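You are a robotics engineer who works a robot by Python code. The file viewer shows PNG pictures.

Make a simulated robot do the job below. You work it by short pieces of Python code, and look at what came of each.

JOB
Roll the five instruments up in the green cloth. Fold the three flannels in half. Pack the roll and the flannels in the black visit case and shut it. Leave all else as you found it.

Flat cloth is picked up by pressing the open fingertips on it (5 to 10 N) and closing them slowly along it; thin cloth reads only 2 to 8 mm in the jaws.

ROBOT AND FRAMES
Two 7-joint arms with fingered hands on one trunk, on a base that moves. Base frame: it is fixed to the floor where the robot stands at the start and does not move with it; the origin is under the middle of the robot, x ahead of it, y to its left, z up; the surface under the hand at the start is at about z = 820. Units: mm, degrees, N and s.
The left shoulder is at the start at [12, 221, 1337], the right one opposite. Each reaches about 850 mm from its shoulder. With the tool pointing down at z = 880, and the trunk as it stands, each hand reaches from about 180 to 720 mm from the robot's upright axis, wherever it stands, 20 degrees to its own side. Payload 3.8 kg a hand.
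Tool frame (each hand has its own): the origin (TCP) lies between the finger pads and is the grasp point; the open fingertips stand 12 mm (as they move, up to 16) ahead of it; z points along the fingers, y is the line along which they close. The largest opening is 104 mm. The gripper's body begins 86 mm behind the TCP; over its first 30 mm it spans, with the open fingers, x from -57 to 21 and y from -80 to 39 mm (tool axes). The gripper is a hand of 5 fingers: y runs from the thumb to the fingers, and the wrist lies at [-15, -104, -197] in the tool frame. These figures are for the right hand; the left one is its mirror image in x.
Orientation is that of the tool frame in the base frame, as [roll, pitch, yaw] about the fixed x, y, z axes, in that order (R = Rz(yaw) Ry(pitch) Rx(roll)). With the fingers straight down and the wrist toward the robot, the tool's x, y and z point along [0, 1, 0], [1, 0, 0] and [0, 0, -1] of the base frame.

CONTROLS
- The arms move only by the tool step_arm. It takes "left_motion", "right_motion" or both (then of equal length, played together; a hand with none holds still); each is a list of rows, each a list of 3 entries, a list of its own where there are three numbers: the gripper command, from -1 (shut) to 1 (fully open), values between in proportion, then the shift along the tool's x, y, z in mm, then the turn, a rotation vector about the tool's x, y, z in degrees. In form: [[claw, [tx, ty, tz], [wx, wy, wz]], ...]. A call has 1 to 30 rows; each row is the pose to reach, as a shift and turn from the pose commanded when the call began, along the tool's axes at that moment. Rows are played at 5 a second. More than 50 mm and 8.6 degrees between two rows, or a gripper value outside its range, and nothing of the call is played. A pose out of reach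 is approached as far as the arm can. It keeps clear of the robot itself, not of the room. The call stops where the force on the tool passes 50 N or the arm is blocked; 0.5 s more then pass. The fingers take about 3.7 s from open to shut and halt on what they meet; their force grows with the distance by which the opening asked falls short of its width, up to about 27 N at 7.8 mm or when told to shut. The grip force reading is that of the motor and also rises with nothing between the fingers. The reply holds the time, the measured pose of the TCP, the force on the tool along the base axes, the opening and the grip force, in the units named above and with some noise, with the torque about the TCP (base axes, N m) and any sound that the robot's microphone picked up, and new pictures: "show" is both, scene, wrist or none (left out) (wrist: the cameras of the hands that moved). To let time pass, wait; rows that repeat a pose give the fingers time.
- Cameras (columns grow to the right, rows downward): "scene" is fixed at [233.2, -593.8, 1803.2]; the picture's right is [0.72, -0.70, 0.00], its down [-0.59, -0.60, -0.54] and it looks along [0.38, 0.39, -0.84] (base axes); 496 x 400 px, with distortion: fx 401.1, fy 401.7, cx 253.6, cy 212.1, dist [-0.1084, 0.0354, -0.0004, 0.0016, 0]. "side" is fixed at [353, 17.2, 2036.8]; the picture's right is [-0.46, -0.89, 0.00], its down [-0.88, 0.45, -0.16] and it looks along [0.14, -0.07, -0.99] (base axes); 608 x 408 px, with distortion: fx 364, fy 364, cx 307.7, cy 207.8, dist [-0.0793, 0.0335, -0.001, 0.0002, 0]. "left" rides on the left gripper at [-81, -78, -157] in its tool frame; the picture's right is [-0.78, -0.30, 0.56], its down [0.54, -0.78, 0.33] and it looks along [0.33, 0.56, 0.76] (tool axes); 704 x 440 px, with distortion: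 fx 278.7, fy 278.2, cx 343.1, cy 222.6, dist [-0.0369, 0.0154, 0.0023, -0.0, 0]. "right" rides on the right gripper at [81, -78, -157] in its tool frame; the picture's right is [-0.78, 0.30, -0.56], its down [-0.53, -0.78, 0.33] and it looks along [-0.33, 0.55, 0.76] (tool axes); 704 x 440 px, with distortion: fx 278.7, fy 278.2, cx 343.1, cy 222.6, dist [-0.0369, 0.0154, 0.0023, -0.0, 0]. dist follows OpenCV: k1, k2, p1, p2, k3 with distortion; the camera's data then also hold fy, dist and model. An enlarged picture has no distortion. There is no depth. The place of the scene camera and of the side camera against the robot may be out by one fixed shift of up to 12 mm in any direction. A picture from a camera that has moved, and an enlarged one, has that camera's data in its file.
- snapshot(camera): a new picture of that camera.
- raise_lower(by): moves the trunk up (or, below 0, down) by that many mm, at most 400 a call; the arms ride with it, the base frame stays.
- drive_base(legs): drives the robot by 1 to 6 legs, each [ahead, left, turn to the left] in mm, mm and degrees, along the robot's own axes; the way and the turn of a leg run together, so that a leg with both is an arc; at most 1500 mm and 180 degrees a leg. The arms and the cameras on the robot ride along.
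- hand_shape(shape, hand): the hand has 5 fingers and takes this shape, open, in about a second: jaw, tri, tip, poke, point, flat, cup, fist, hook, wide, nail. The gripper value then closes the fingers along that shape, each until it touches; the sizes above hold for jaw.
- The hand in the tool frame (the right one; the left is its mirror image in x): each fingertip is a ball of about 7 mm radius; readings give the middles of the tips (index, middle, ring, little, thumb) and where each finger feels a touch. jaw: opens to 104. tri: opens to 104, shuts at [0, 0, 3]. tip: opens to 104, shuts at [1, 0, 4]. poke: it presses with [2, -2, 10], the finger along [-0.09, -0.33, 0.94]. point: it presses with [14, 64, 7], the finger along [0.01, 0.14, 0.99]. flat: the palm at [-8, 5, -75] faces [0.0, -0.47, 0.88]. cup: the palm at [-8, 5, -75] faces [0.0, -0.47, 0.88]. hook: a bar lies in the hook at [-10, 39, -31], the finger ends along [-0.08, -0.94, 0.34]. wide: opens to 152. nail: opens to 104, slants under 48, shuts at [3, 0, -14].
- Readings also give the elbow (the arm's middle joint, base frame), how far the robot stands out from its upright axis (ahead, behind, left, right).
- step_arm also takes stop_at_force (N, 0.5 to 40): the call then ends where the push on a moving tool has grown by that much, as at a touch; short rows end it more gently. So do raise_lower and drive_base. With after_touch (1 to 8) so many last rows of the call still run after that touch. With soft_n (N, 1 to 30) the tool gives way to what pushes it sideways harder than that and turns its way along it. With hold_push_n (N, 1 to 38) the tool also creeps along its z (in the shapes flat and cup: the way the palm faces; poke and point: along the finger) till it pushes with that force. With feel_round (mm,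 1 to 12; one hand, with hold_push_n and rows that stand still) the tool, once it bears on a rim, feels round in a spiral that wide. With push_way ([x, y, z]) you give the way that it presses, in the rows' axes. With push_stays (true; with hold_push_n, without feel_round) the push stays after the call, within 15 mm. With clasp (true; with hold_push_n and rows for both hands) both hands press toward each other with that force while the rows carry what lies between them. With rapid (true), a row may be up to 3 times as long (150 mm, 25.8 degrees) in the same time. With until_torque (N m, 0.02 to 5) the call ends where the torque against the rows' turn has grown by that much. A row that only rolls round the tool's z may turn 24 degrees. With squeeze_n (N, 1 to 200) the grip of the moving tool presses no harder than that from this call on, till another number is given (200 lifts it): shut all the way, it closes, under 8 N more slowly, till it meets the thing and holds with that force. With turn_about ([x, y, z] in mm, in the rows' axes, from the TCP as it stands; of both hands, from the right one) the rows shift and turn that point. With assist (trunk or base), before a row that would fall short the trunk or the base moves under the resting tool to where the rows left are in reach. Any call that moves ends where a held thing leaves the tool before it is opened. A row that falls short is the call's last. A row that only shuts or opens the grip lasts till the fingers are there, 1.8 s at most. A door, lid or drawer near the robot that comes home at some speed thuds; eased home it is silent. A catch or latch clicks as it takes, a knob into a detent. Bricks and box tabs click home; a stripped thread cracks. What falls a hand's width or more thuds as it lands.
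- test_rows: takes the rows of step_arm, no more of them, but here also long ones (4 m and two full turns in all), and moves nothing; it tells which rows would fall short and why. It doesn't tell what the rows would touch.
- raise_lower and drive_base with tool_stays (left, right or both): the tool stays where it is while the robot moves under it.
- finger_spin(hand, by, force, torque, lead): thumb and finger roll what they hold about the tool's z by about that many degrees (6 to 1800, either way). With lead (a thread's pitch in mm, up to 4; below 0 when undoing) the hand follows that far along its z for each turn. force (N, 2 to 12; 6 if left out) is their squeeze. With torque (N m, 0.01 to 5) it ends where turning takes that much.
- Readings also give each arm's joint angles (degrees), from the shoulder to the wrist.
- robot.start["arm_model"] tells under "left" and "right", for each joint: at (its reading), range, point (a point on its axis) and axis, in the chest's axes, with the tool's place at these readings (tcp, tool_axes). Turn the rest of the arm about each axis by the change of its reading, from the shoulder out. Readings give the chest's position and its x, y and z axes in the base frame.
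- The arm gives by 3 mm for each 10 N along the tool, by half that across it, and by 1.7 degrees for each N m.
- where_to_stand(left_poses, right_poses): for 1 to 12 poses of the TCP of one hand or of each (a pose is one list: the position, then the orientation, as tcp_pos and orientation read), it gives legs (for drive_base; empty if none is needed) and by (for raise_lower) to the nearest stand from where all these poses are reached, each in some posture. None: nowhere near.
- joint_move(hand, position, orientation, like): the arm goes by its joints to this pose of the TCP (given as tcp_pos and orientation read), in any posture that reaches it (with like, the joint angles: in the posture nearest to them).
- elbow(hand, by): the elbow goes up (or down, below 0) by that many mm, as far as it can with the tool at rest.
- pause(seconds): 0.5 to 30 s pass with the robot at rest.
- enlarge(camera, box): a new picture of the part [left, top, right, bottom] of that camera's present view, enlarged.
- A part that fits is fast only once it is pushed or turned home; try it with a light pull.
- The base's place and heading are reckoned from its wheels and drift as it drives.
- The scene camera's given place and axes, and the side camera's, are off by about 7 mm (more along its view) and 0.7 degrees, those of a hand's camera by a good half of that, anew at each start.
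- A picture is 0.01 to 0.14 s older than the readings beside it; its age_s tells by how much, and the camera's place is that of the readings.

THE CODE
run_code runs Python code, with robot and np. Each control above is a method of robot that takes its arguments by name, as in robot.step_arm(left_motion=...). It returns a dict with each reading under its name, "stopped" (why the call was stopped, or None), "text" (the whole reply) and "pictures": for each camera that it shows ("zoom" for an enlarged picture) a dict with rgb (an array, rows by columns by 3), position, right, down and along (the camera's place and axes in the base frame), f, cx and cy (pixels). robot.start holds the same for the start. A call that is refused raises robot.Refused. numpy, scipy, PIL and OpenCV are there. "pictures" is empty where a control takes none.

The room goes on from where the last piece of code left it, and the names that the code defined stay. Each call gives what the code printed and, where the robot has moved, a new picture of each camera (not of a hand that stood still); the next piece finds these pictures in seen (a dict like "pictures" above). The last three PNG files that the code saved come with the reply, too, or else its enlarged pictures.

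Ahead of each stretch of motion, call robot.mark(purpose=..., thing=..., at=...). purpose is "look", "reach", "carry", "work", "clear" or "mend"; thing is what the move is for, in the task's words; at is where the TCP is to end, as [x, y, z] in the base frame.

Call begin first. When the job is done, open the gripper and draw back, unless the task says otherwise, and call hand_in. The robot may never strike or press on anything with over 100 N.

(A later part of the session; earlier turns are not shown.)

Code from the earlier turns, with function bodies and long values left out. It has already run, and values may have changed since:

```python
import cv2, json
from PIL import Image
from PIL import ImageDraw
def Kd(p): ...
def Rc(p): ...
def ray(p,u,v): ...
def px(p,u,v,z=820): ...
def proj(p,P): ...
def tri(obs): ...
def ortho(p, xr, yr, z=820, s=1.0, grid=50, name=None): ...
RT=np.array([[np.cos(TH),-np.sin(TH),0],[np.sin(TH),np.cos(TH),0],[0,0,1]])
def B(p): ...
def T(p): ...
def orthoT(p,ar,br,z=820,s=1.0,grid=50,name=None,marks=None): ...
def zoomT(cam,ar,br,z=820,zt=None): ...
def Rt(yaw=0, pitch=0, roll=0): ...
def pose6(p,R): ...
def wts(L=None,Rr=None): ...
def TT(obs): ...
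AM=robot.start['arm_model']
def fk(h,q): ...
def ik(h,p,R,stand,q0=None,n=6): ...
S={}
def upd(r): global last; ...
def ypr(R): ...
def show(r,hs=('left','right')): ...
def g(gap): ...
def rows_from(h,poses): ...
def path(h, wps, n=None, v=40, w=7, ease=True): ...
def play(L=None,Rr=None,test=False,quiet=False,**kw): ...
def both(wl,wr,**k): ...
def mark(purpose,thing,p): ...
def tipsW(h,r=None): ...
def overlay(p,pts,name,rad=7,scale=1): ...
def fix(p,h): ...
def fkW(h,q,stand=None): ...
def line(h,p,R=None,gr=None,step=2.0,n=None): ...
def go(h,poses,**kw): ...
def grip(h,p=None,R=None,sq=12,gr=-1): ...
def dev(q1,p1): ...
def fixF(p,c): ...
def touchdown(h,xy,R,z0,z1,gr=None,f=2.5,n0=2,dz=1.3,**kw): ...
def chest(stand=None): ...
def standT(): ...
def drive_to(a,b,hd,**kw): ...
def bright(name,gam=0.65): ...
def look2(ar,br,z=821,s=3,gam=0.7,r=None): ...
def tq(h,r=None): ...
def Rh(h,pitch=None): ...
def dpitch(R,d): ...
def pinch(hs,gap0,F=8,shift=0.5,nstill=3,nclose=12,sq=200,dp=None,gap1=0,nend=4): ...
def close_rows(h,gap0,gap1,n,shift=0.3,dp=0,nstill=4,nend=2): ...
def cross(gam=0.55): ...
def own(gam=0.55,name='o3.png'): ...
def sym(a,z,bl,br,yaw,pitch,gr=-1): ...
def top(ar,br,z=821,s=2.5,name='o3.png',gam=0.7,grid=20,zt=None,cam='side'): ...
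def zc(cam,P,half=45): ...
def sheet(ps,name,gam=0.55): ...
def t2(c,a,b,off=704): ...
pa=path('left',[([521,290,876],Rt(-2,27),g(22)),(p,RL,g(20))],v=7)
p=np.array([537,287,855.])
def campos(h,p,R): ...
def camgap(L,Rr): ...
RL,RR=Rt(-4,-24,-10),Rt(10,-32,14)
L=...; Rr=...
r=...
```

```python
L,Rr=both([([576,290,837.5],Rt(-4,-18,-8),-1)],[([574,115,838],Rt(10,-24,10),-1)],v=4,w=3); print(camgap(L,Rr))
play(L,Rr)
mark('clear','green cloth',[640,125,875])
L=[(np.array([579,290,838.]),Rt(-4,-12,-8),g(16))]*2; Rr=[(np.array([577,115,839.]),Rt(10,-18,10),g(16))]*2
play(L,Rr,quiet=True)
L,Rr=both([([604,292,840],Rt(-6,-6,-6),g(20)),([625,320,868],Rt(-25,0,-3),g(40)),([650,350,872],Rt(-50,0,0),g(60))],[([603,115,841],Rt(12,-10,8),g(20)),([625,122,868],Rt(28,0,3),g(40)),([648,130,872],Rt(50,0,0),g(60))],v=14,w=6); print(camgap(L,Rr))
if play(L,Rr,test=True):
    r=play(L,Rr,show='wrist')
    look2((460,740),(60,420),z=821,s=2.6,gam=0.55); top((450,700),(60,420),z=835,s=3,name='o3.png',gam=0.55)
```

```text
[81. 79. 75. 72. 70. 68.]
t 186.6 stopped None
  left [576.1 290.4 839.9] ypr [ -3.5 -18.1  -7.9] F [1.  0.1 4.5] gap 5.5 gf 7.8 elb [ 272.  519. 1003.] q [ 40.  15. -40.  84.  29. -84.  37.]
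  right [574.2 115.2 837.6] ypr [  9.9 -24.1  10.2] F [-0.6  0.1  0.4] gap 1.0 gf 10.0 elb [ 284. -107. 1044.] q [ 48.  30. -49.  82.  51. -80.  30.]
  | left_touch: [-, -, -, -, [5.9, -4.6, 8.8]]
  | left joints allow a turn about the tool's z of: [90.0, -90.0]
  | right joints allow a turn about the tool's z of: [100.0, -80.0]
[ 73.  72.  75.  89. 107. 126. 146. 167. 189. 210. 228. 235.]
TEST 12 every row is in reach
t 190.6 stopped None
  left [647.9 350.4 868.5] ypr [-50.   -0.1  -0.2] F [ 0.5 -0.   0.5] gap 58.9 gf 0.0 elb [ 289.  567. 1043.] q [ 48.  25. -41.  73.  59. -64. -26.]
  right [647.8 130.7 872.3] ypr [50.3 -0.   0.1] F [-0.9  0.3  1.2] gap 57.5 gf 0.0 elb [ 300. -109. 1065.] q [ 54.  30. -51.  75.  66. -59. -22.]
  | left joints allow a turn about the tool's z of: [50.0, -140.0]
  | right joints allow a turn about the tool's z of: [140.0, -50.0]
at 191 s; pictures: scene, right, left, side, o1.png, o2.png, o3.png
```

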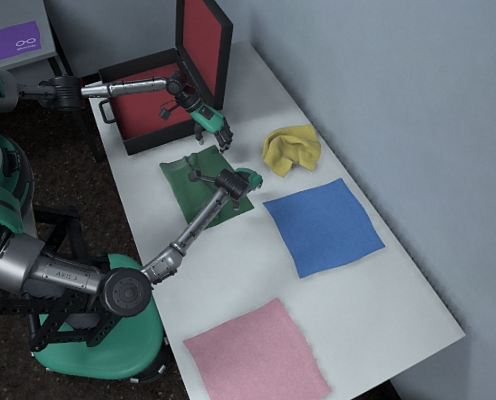

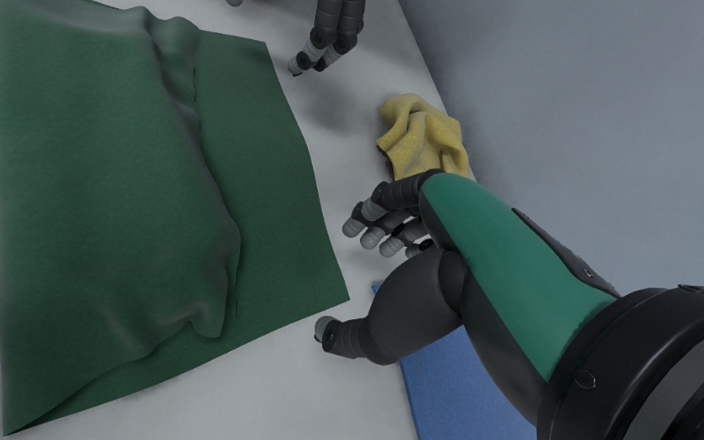

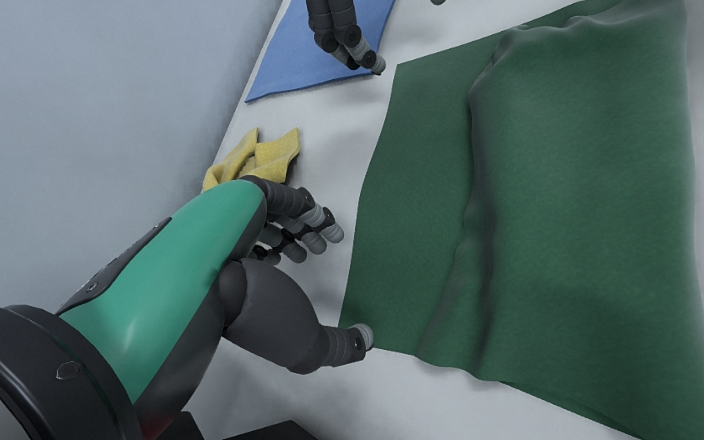

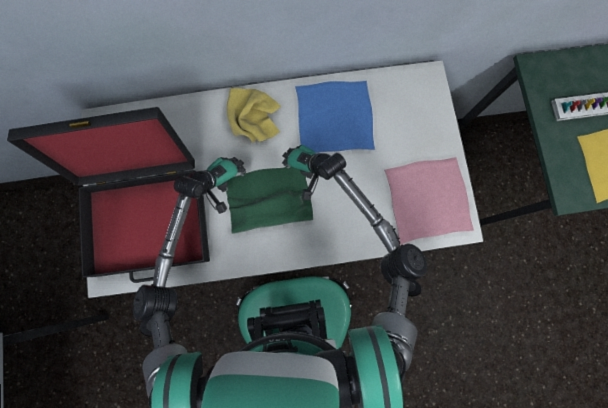

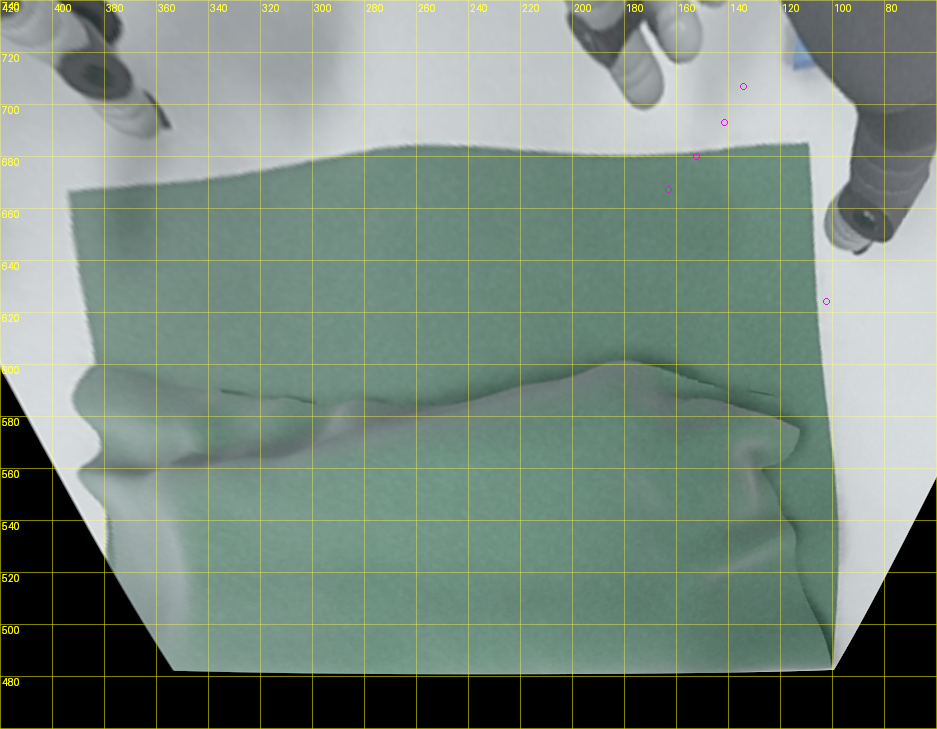

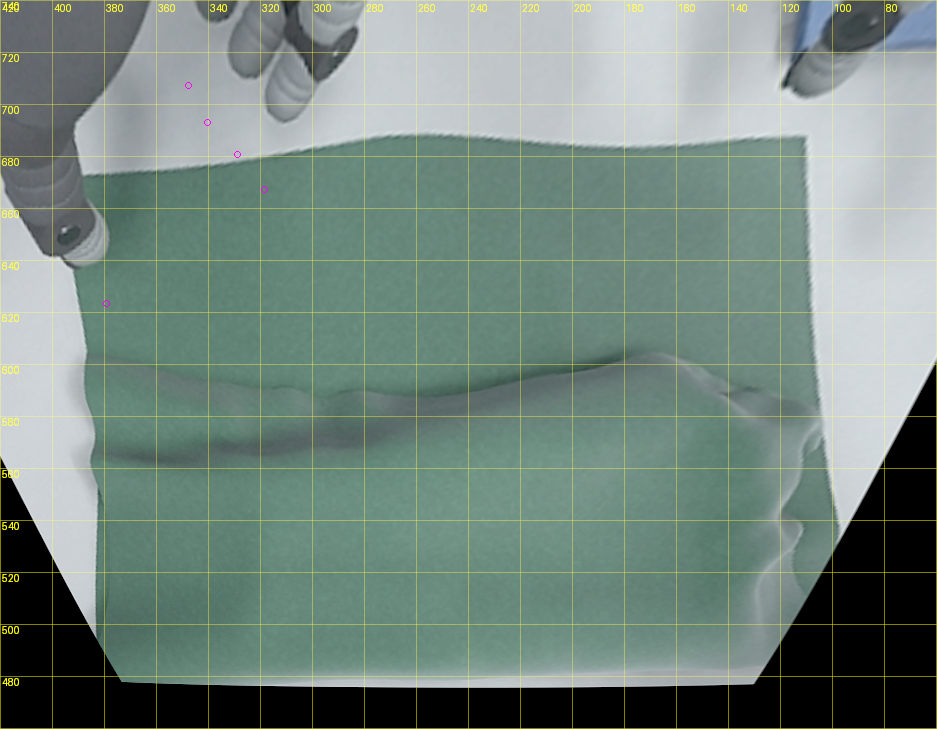

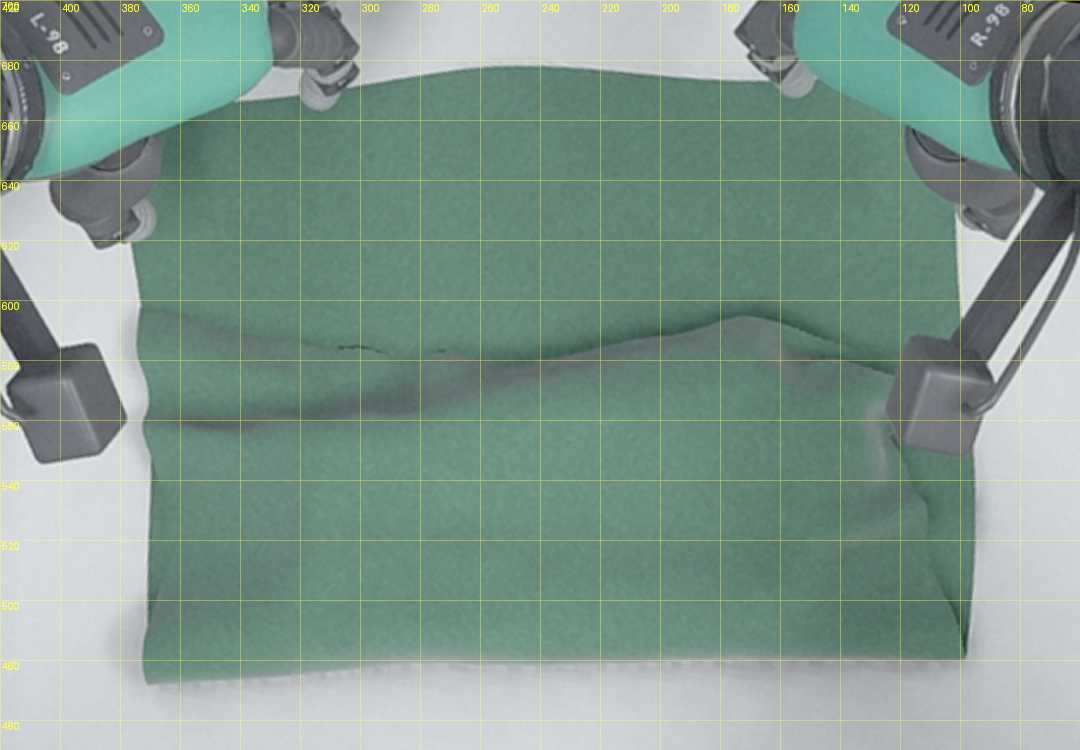

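```python
sheet([zc('scene',[545,170,835],80),zc('scene',[545,300,835],80)],'o1.png',0.5)
sheet([zc('right',[570,230,835],110),zc('left',[570,230,835],110)],'o2.png',0.5)
```

```text
o1.png x offsets [  0 496]
o2.png x offsets [  0 704]
at 191 s; pictures: o1.png, o2.png
```

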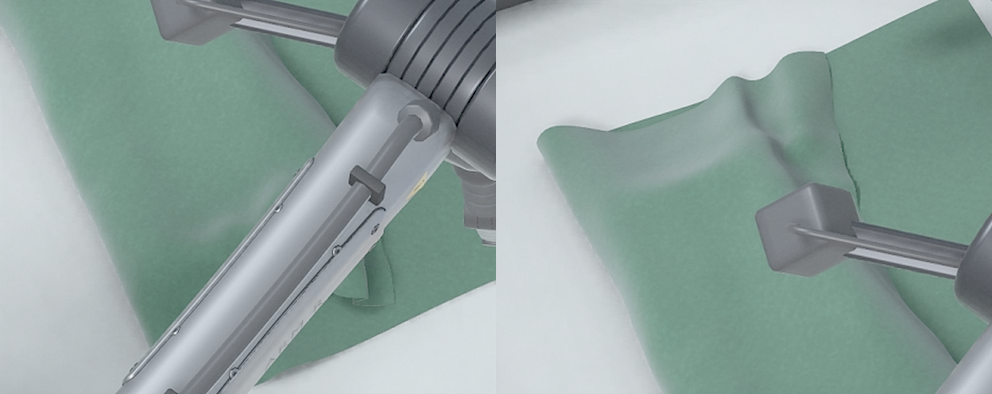

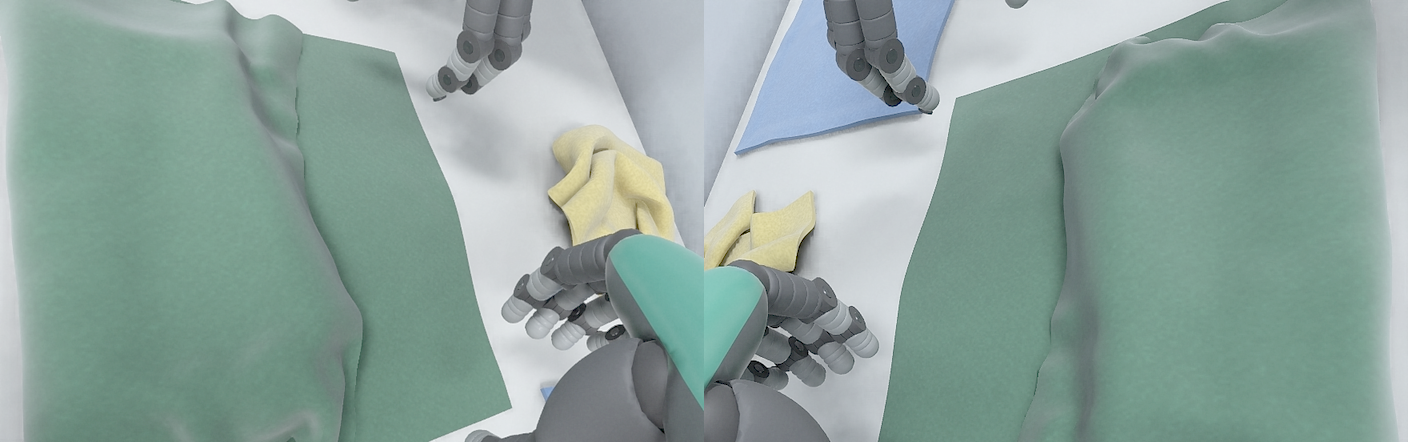

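```python
from scipy import ndimage as ndi
def warp(p,ar,br,z,s):
    xs=np.arange(ar[1],ar[0],-1/s); ys=np.arange(br[1],br[0],-1/s); Y,X=np.meshgrid(ys,xs)
    uv=proj(p,np.stack([X.ravel(),Y.ravel(),np.full(X.size,float(z))],1)@RT.T).astype(np.float32)
    gimg=p.setdefault('gray',np.log(p['rgb'].astype(np.float32).mean(2)+8))
    return cv2.remap(gimg,uv[:,0].reshape(X.shape),uv[:,1].reshape(X.shape),cv2.INTER_LINEAR,borderValue=float('nan'))
def hp(a,s):
    m=np.isfinite(a); a=np.where(m,a,np.nanmean(a)); return np.where(m,cv2.GaussianBlur(a,(0,0),0.5*s)-cv2.GaussianBlur(a,(0,0),2.0*s),0)
def ncc(a,b,w):
    f=lambda x:cv2.GaussianBlur(x,(0,0),w); return f(a*b)/np.sqrt(f(a*a)*f(b*b)+1e-12)
def regshift(p,q,ar,br,z=821,s=2,m=10):
    a=hp(warp(p,ar,br,z,s),s); b=hp(warp(q,(ar[0]-m,ar[1]+m),(br[0]-m,br[1]+m),z,s),s)
    c=cv2.matchTemplate(b,a,cv2.TM_CCOEFF_NORMED); _,mx,_,(u,v)=cv2.minMaxLoc(c); return np.array([v/s-m,u/s-m,0]),mx
def moved(p,d):
    p=dict(p); p['position']=np.array(p['position'])+B(d); return p
def hmap(p,q,ar,br,zs,s=2,w=4,das=(-1,-.5,0,.5,1)):
    C=[]
    for z in zs:
        a=hp(warp(p,ar,br,z,s),s); b=hp(warp(q,ar,br,z,s),s)
        C.append(np.max([ncc(a,np.roll(b,int(round(d*s)),0),w*s) for d in das],0))
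    C=np.array(C); return np.array(zs)[C.argmax(0)],C.max(0)
def showh(H,C,ar,br,s,name,lo=818,hi=860,thr=0.25,up=1.5):
    im=cv2.applyColorMap(np.clip((H-lo)/(hi-lo)*255,0,255).astype(np.uint8),cv2.COLORMAP_TURBO)[:,:,::-1].copy(); im[C<thr]=40
    I=Image.fromarray(im).resize((int(im.shape[1]*up),int(im.shape[0]*up)),0); D=ImageDraw.Draw(I,'RGBA'); s=s*up
    for x in range(int(np.ceil(ar[0]/20))*20,int(ar[1])+1,20): D.line([(0,(ar[1]-x)*s),(I.width,(ar[1]-x)*s)],fill=(255,255,255,70)); D.text((2,(ar[1]-x)*s),str(x))
    for y in range(int(np.ceil(br[0]/20))*20,int(br[1])+1,20): D.line([((br[1]-y)*s,0),((br[1]-y)*s,I.height)],fill=(255,255,255,70)); D.text(((br[1]-y)*s+2,2),str(y))
    I.save(name)
ar,br=(460,690),(100,390)
pR=zoomT('right',ar,br,zt=850); pR=fix(pR,'right'); pL=fix(zoomT('left',ar,br,zt=850),'left')
for b0 in (150,220,290): print(regshift(pR,pL,(610,665),(b0,b0+60)))
d,_=regshift(pR,pL,(610,665),(200,290)); pL2=moved(pL,d)
H,C=hmap(pR,pL2,ar,br,np.arange(816,866,0.7)); showh(H,C,ar,br,2,'o1.png')
for b in (170,200,240,280,310): print(b,[int(H[int((ar[1]-a)*2),int((br[1]-b)*2)]) for a in range(480,611,10)])
```

```text
(array([-3. , -2.5,  0. ]), 0.6648550033569336)
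(array([-3.5, -2.5,  0. ]), 0.6445380449295044)
(array([-4., -3.,  0.]), 0.5823745131492615)
170 [816, 847, 843, 841, 826, 840, 841, 836, 850, 821, 840, 830, 832, 820]
200 [818, 834, 842, 840, 837, 838, 840, 830, 861, 849, 837, 832, 829, 820]
240 [830, 842, 842, 841, 839, 839, 841, 848, 849, 848, 830, 820, 820, 820]
280 [823, 846, 844, 844, 843, 843, 846, 849, 849, 847, 848, 825, 820, 820]
310 [831, 844, 844, 845, 845, 846, 848, 849, 848, 825, 824, 824, 820, 820]
at 191 s; pictures: o1.png
```

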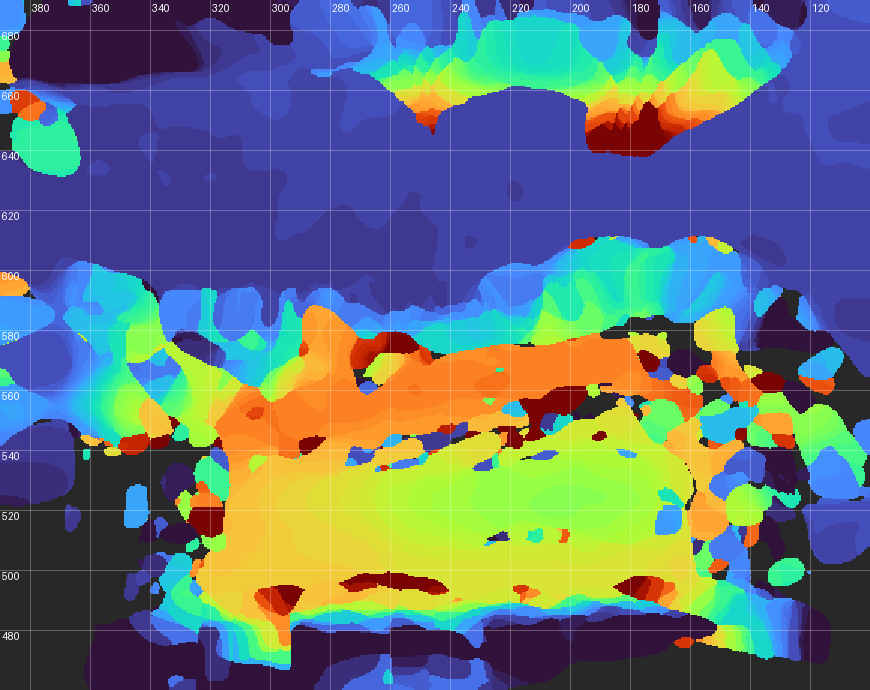

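```python
top((330,1005),(-470,875),s=1.0,name='o3.png',grid=50)
look2((440,720),(70,420),z=830,s=2.5)
```

```text
at 191 s; pictures: o3.png, o1.png, o2.png
```

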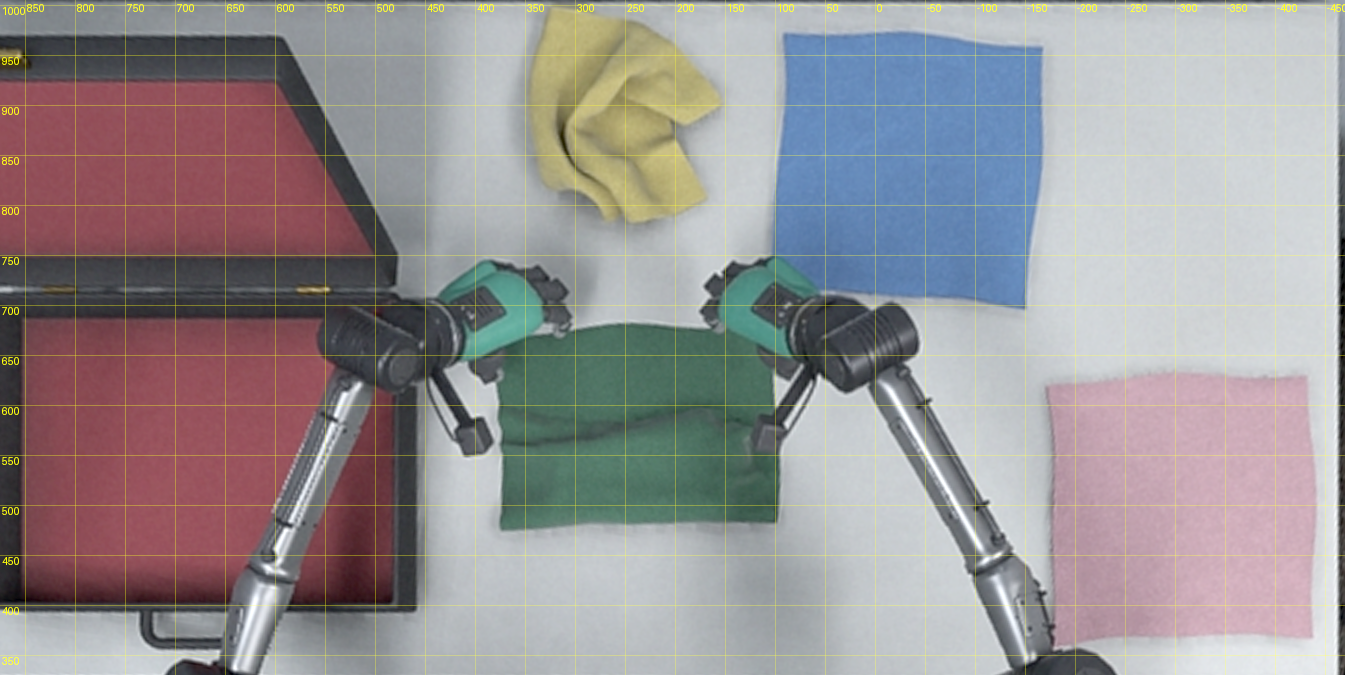

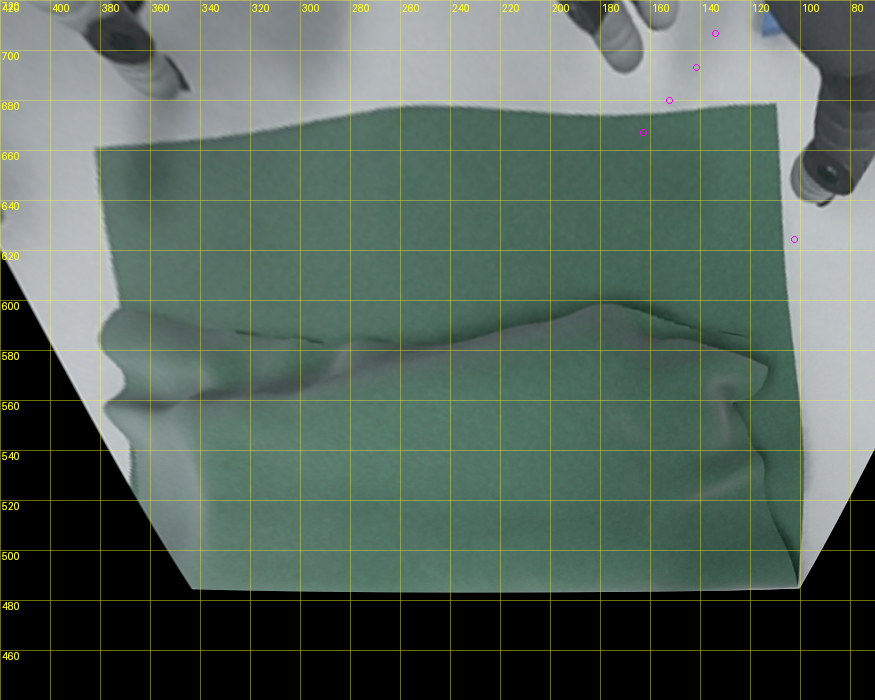

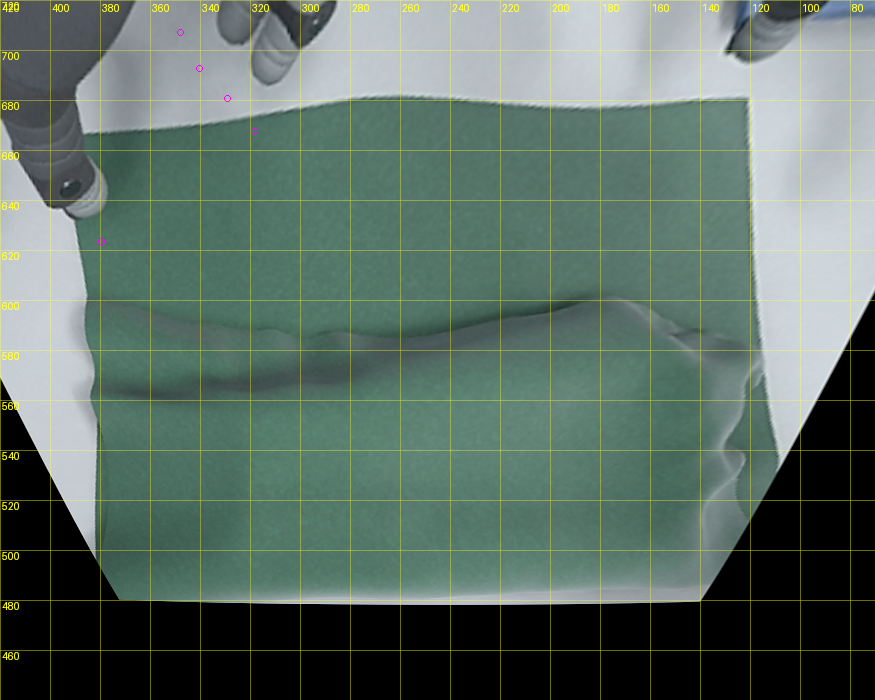

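```python
show(last)
print(AM['right']['range'])
for yaw in (50,65,80,90):
    for (a,z) in ((665,831),(540,960),(420,860)):
        o=[]
        for h,sg,b in (('right',1,130),('left',-1,365)):
            e,q,el=ik(h,[a,b,z],Rt(sg*yaw),None,q0=last[h+'_joint angles'],n=1)
            o.append((e,q.astype(int).tolist(),el.astype(int).tolist()))
        print(yaw,a,z,o)
```

```text
t 190.6 stopped None
  left [647.9 350.4 868.5] ypr [-50.   -0.1  -0.2] F [ 0.5 -0.   0.5] gap 58.9 gf 0.0 elb [ 289.  567. 1043.] q [ 48.  25. -41.  73.  59. -64. -26.]
  right [647.8 130.7 872.3] ypr [50.3 -0.   0.1] F [-0.9  0.3  1.2] gap 57.5 gf 0.0 elb [ 300. -109. 1065.] q [ 54.  30. -51.  75.  66. -59. -22.]
  | left joints allow a turn about the tool's z of: [50.0, -140.0]
  | right joints allow a turn about the tool's z of: [140.0, -50.0]
[[-66.0, 170.0], [-23.0, 147.0], [-147.0, 147.0], [2.0, 144.0], [-164.0, 164.0], [-115.0, 115.0], [-172.0, 172.0]]
50 665 831 [(np.float64(0.0), [52, 25, -49, 64, 66, -56, -30], [305, -82, 1054]), (np.float64(0.0), [52, 25, -48, 63, 67, -56, -32], [300, 565, 1054])]
50 540 960 [(np.float64(0.0), [53, 50, -52, 110, 68, -65, 0], [255, -189, 1100]), (np.float64(0.0), [50, 50, -49, 110, 69, -66, -4], [244, 670, 1094])]
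50 420 860 [(np.float64(0.0), [31, 62, -55, 129, 48, -51, 12], [175, -227, 1088]), (np.float64(0.0), [30, 64, -54, 128, 51, -50, 8], [163, 713, 1095])]
65 665 831 [(np.float64(0.0), [56, 21, -47, 53, 75, -62, -53], [320, -63, 1064]), (np.float64(0.0), [55, 19, -42, 52, 72, -65, -56], [315, 539, 1060])]
65 540 960 [(np.float64(0.0), [53, 47, -49, 104, 78, -68, -21], [262, -179, 1094]), (np.float64(0.0), [50, 47, -46, 104, 79, -70, -24], [252, 659, 1088])]
65 420 860 [(np.float64(0.0), [34, 61, -56, 124, 65, -51, -12], [184, -226, 1090]), (np.float64(0.0), [28, 61, -48, 123, 67, -53, -17], [165, 705, 1083])]
80 665 831 [(np.float64(0.0), [62, 14, -45, 37, 80, -71, -75], [342, -29, 1086]), (np.float64(0.0), [61, 11, -34, 34, 70, -75, -78], [338, 501, 1082])]
80 540 960 [(np.float64(0.0), [56, 44, -51, 97, 88, -74, -40], [276, -168, 1097]), (np.float64(0.0), [54, 44, -48, 96, 88, -76, -42], [267, 649, 1092])]
80 420 860 [(np.float64(0.0), [36, 58, -55, 118, 78, -56, -35], [195, -217, 1084]), (np.float64(0.0), [24, 54, -40, 118, 76, -64, -40], [167, 686, 1053])]
90 665 831 [(np.float64(1.0), [73, 4, -56, 11, 93, -75, -95], [365, 22, 1130]), (np.float64(3.0), [72, 5, -48, 11, 85, -76, -97], [362, 465, 1131])]
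90 540 960 [(np.float64(0.0), [57, 41, -50, 92, 92, -79, -51], [287, -156, 1097]), (np.float64(0.0), [57, 42, -50, 91, 92, -80, -53], [279, 639, 1097])]
90 420 860 [(np.float64(0.0), [38, 56, -55, 115, 85, -62, -47], [205, -209, 1078]), (np.float64(0.0), [33, 55, -47, 114, 84, -65, -50], [188, 687, 1068])]
at 191 s; pictures: none, as the robot has not moved
```

```python
pr=fix(robot.snapshot(camera='right')['pictures']['right'],'right'); pl=fix(robot.snapshot(camera='left')['pictures']['left'],'left')
ims=[orthoT(pl,(600,720),(310,430),z=821,s=4,grid=10),orthoT(pr,(600,720),(310,430),z=821,s=4,grid=10)]
ims2=[orthoT(pl,(600,720),(70,190),z=821,s=4,grid=10),orthoT(pr,(600,720),(70,190),z=821,s=4,grid=10)]
Image.fromarray(np.vstack([np.hstack([np.array(i) for i in ims]),np.hstack([np.array(i) for i in ims2])])).save('o1.png'); bright('o1.png')
```

```text
at 191 s; pictures: o1.png
```

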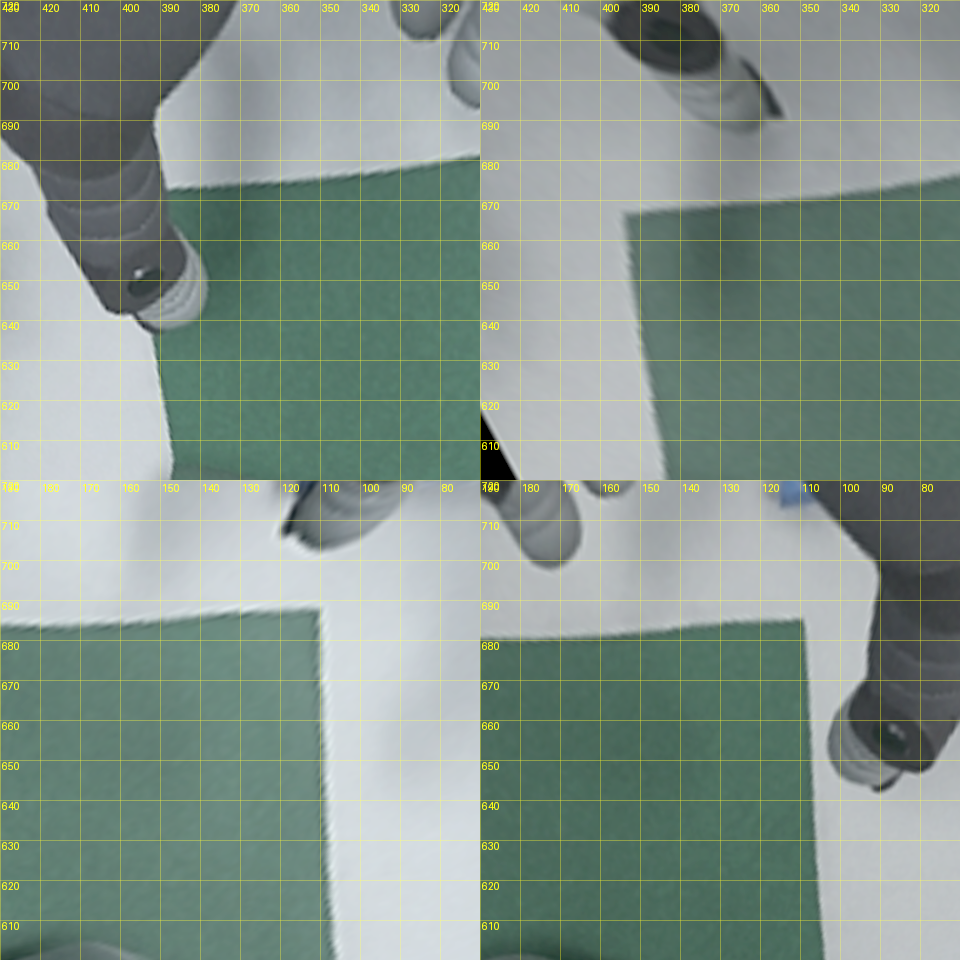

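```python
RL=Rt(-78,0.8); RR=Rt(78,0.8)
pL=np.array([647,367,833.]); pR=np.array([657,136,833.])
L,Rr=both([(pL+[0,0,12],RL,g(58)),(pL,RL,g(58))],[(pR+[0,0,12],RR,g(58)),(pR,RR,g(58))],v=12,w=6)
print(len(L),camgap(L,Rr))
if play(L,Rr,test=True):
    mark('reach','far corners of the green cloth',pR)
    play(L,Rr)
    look2((600,720),(70,430),z=821,s=3)
```

```text
9 [244. 261. 282. 303. 322. 340. 354. 354. 354.]
TEST 9 every row is in reach
t 192.9 stopped None
  left [647.3 367.2 831.8] ypr [-77.7   0.8   0. ] F [ 1.7 -0.3  1.4] gap 58.2 gf 0.1 elb [ 317.  536. 1062.] q [ 55.  18. -40.  49.  76. -73. -70.]
  right [657.2 136.1 832.8] ypr [77.8  0.7  0.1] F [-1.1  0.4  1.5] gap 57.3 gf 0.0 elb [ 333.  -49. 1077.] q [ 60.  18. -49.  45.  83. -68. -68.]
  | left joints allow a turn about the tool's z of: [20.0, -170.0]
  | right joints allow a turn about the tool's z of: [160.0, -10.0]
at 193 s; pictures: scene, right, left, side, o1.png, o2.png
```

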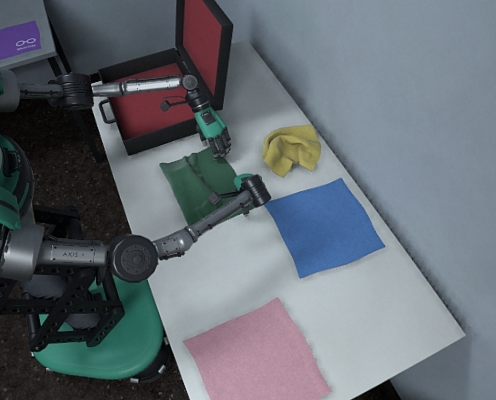

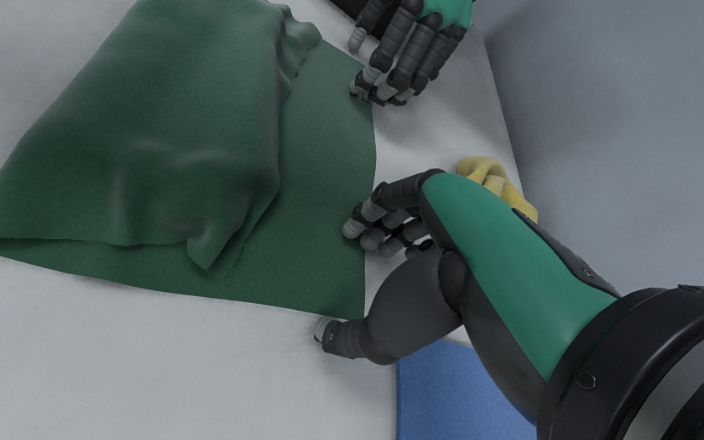

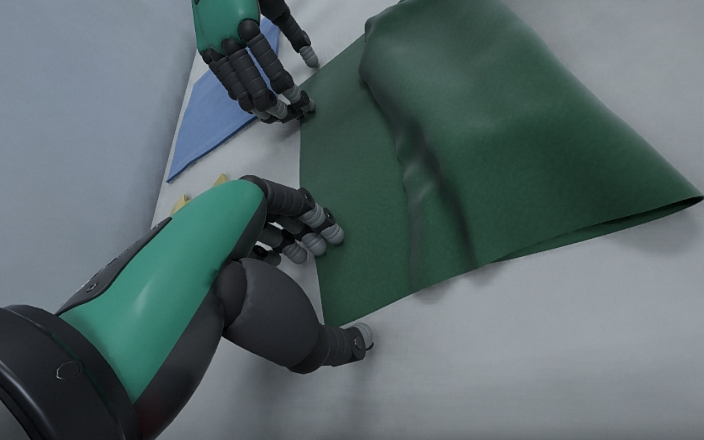

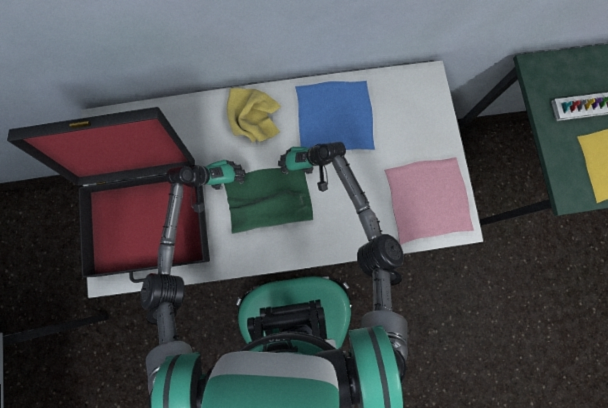

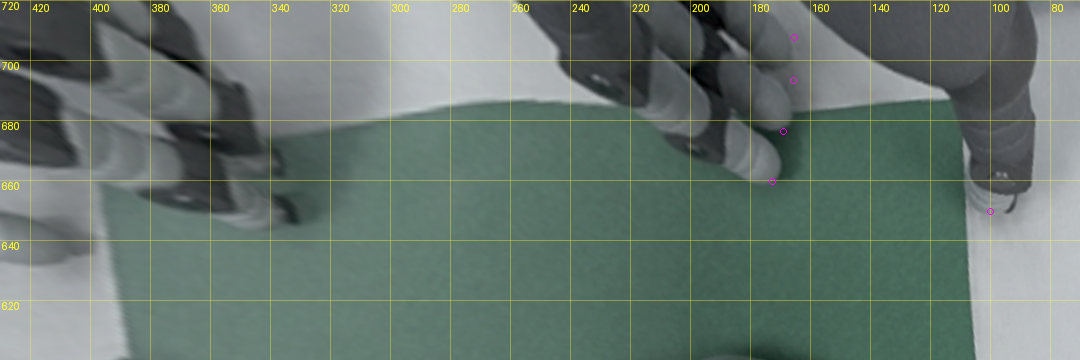

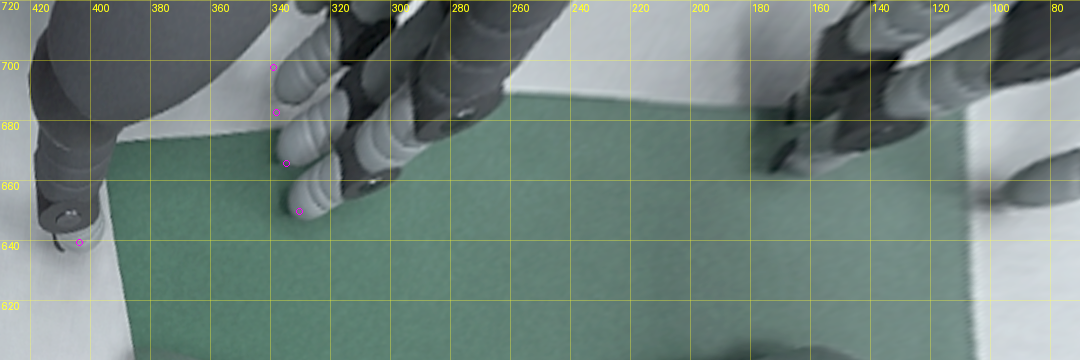

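```python
mark('reach','far corners of the green cloth',pR+[3,16,-2])
L=close_rows('left',58,20,9,shift=0.45,nstill=5); Rr=close_rows('right',58,20,9,shift=0.45,nstill=5)
r=play(L,Rr,hold_push_n=7,squeeze_n=10)
for h in S: print(h,r[h+'_fingertips'],tq(h))
own()
```

```text
t 196.6 stopped None
  left [649.9 348.8 830.3] ypr [-77.8   1.2   0.2] F [ 1.6 -1.   8.4] gap 14.4 gf 0.9 elb [ 322.  523. 1063.] q [ 56.  16. -40.  47.  75. -71. -70.]
  right [660.2 154.  831.4] ypr [77.9  1.  -0.1] F [-1.2  1.8  8.4] gap 13.3 gf 1.7 elb [ 338.  -34. 1080.] q [ 61.  15. -49.  42.  82. -67. -69.]
  | left_touch: [-, -, -, -, [-3.5, -13.4, 11.4]]
  | right_touch: [-, -, -, -, [3.6, -11.5, 10.9]]
  | left joints allow a turn about the tool's z of: [10.0, -160.0]
  | right joints allow a turn about the tool's z of: [160.0, -10.0]
left [[-5.5, 12.9, 3.8], [11.3, 14.0, 4.0], [28.0, 9.4, -0.7], [43.0, 12.0, -11.5], [-0.3, -11.0, 1.8]] [ 0.032 -0.238  0.125]
right [[6.4, 12.0, 2.9], [-10.6, 14.2, 2.5], [-28.5, 8.7, 0.1], [-42.9, 11.1, -12.5], [0.4, -9.3, 1.7]] [ 0.003 -0.189  0.027]
at 197 s; pictures: scene, right, left, side, o3.png
```

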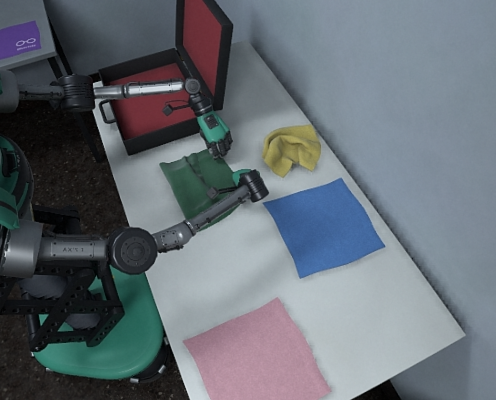

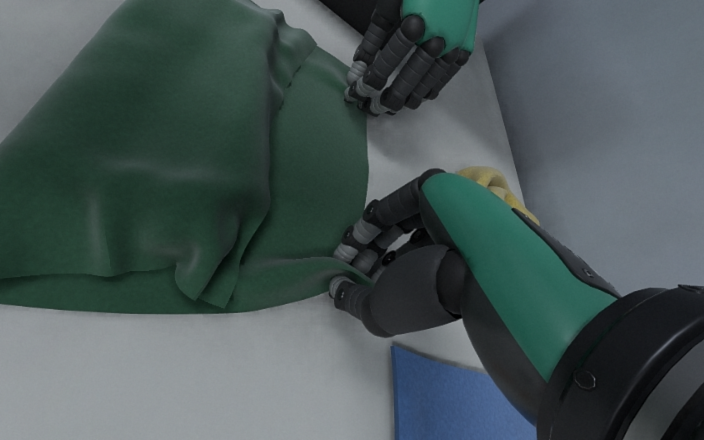

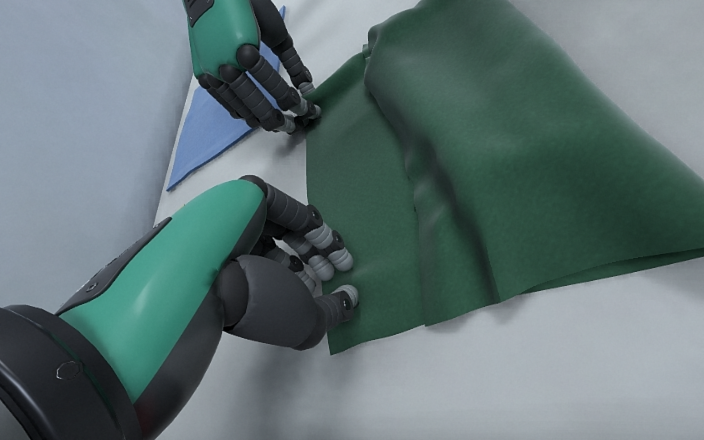

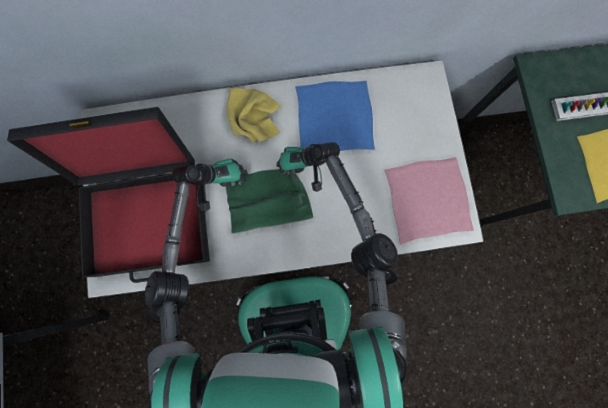

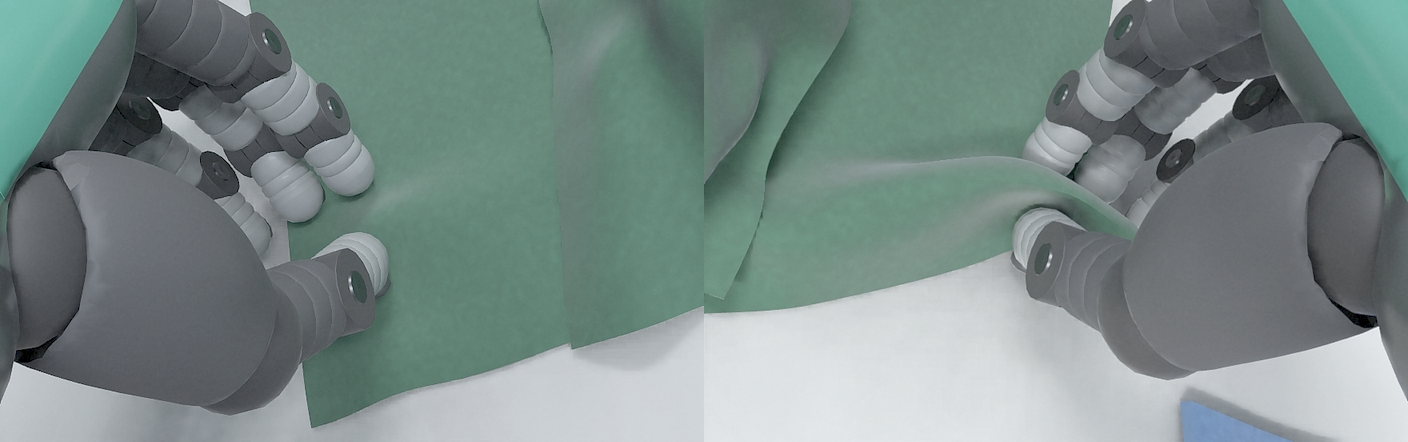

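```python
mark('mend','left far corner of the green cloth',[647,365,831])
pr_=S['right'][0]+[0,0,2.5]; RR=Rt(78,0.8)
RL=Rt(-78,1.3); pL=np.array([650,364,833.])
L=line('left',S['left'][0]+[0,0,7],RL,g(22),n=2)
L+= [(S['left'][0]+[0,0,7]+(pL-S['left'][0]-[0,0,2])*k/7,RL,g(22+44*k/7)) for k in range(1,8)]
L+= [(pL+[0,0,3],RL,g(66)),(pL,RL,g(66))]
Rr=line('right',pr_,RR,g(14),n=2)+[(pr_,RR,g(8)),(pr_,RR,-1)]
r=play(L,Rr,squeeze_n=10)
r=go('left',[(S['left'][0],RL,g(66))]*6,hold_push_n=7)
for h in S: print(h,last[h+'_fingertips'],tq(h))
own()
```

```text
t 199.1 stopped None
  left [650.6 365.5 830.5] ypr [-77.7   0.8   0.1] F [ 1.6 -0.3  4. ] gap 65.0 gf 0.0 elb [ 320.  531. 1064.] q [ 56.  17. -39.  47.  75. -72. -71.]
  right [660.4 152.7 831.2] ypr [77.9  0.6 -0. ] F [-0.7 -0.   4.8] gap 8.3 gf 10.1 elb [ 337.  -34. 1080.] q [ 61.  15. -49.  42.  82. -68. -69.]
  | left_touch: [-, -, -, -, [-3.9, -45.9, 11.0]]
  | left joints allow a turn about the tool's z of: [10.0, -170.0]
  | right joints allow a turn about the tool's z of: [160.0, -10.0]
t 201.0 stopped None
  left [651.  365.8 830.3] ypr [-78.1   0.9  -0.1] F [1.1 0.8 6.6] gap 65.0 gf 0.0 elb [ 322.  529. 1065.] q [ 56.  17. -39.  46.  76. -73. -72.]
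  | left_touch: [-, -, -, -, [-4.1, -46.1, 11.0]]
  | left joints allow a turn about the tool's z of: [10.0, -170.0]
left [[-5.8, 40.2, 3.4], [10.4, 40.5, 3.8], [28.1, 39.8, -0.1], [41.6, 41.8, -11.6], [-0.5, -41.1, 2.4]] [ 0.193 -0.237  0.106]
right [[6.5, 10.3, 3.1], [-11.2, 10.7, 2.9], [-28.4, 7.4, 0.9], [-42.1, 9.5, -11.9], [0.9, -3.8, 1.1]] [ 0.027 -0.169  0.048]
at 201 s; pictures: scene, right, left, side, o3.png
```

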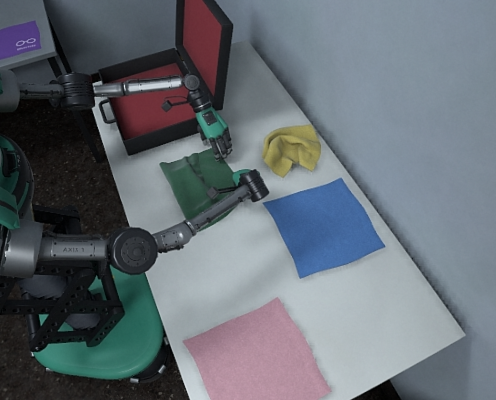

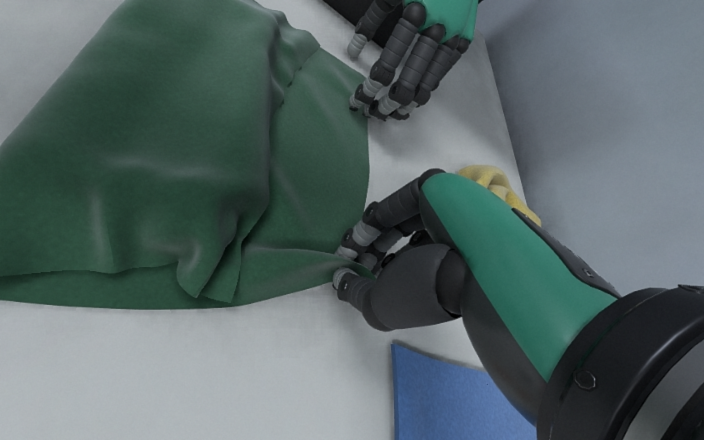

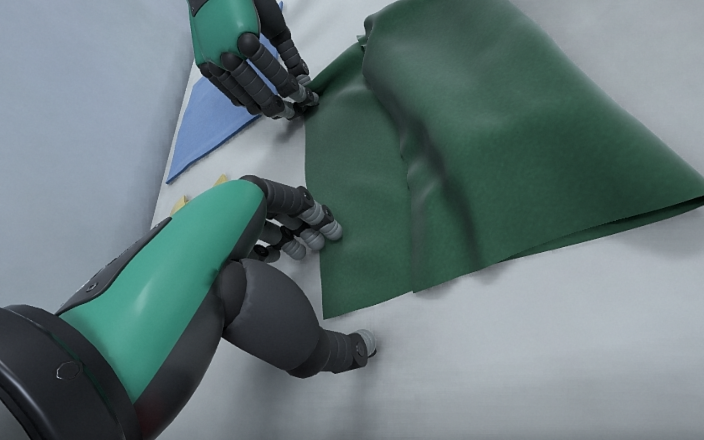

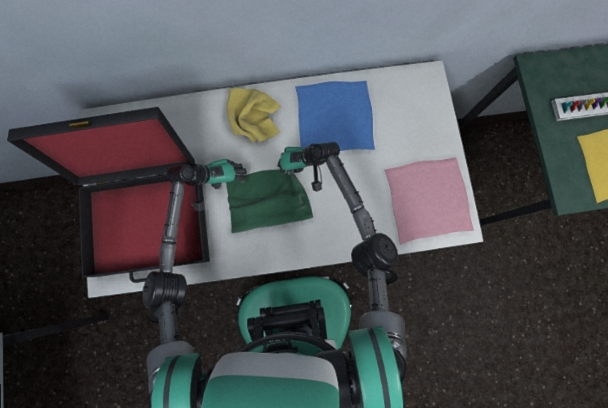

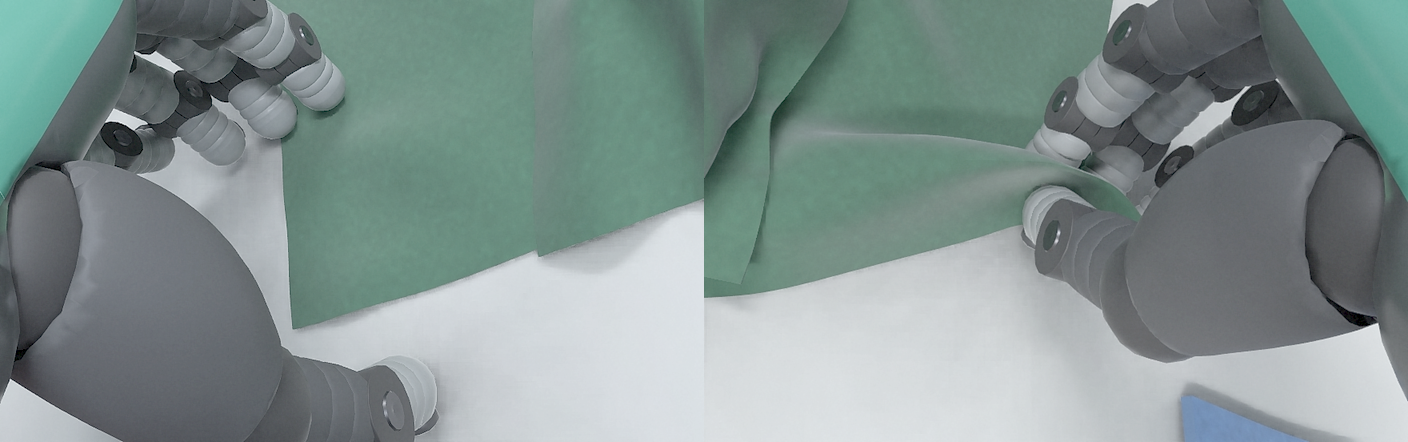

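```python
L=close_rows('left',66,22,14,shift=0.4,dp=-0.3,nstill=1,nend=1)
r=play(L,None,hold_push_n=7.5,squeeze_n=10)
for h in S: print(h,r[h+'_fingertips'],tq(h))
own()
```

```text
t 204.7 stopped None
  left [654.2 347.3 829.3] ypr [-78.2   1.6  -0.1] F [ 1.7 -1.6  8.2] gap 19.6 gf 1.9 elb [ 327.  516. 1067.] q [ 57.  14. -40.  43.  75. -72. -72.]
  | left_touch: [-, -, -, -, [-3.9, -11.5, 9.5]]
  | left joints allow a turn about the tool's z of: [10.0, -160.0]
left [[-6.3, 14.7, 3.0], [10.5, 16.2, 2.5], [27.9, 14.6, 0.7], [43.3, 16.3, -11.8], [-1.2, -8.5, 1.0]] [ 0.097 -0.197  0.134]
right [[6.5, 10.3, 3.1], [-11.2, 10.7, 2.9], [-28.4, 7.4, 0.9], [-42.1, 9.5, -11.9], [0.9, -3.8, 1.1]] [ 0.037 -0.151  0.028]
at 205 s; pictures: scene, left, side, o3.png
```

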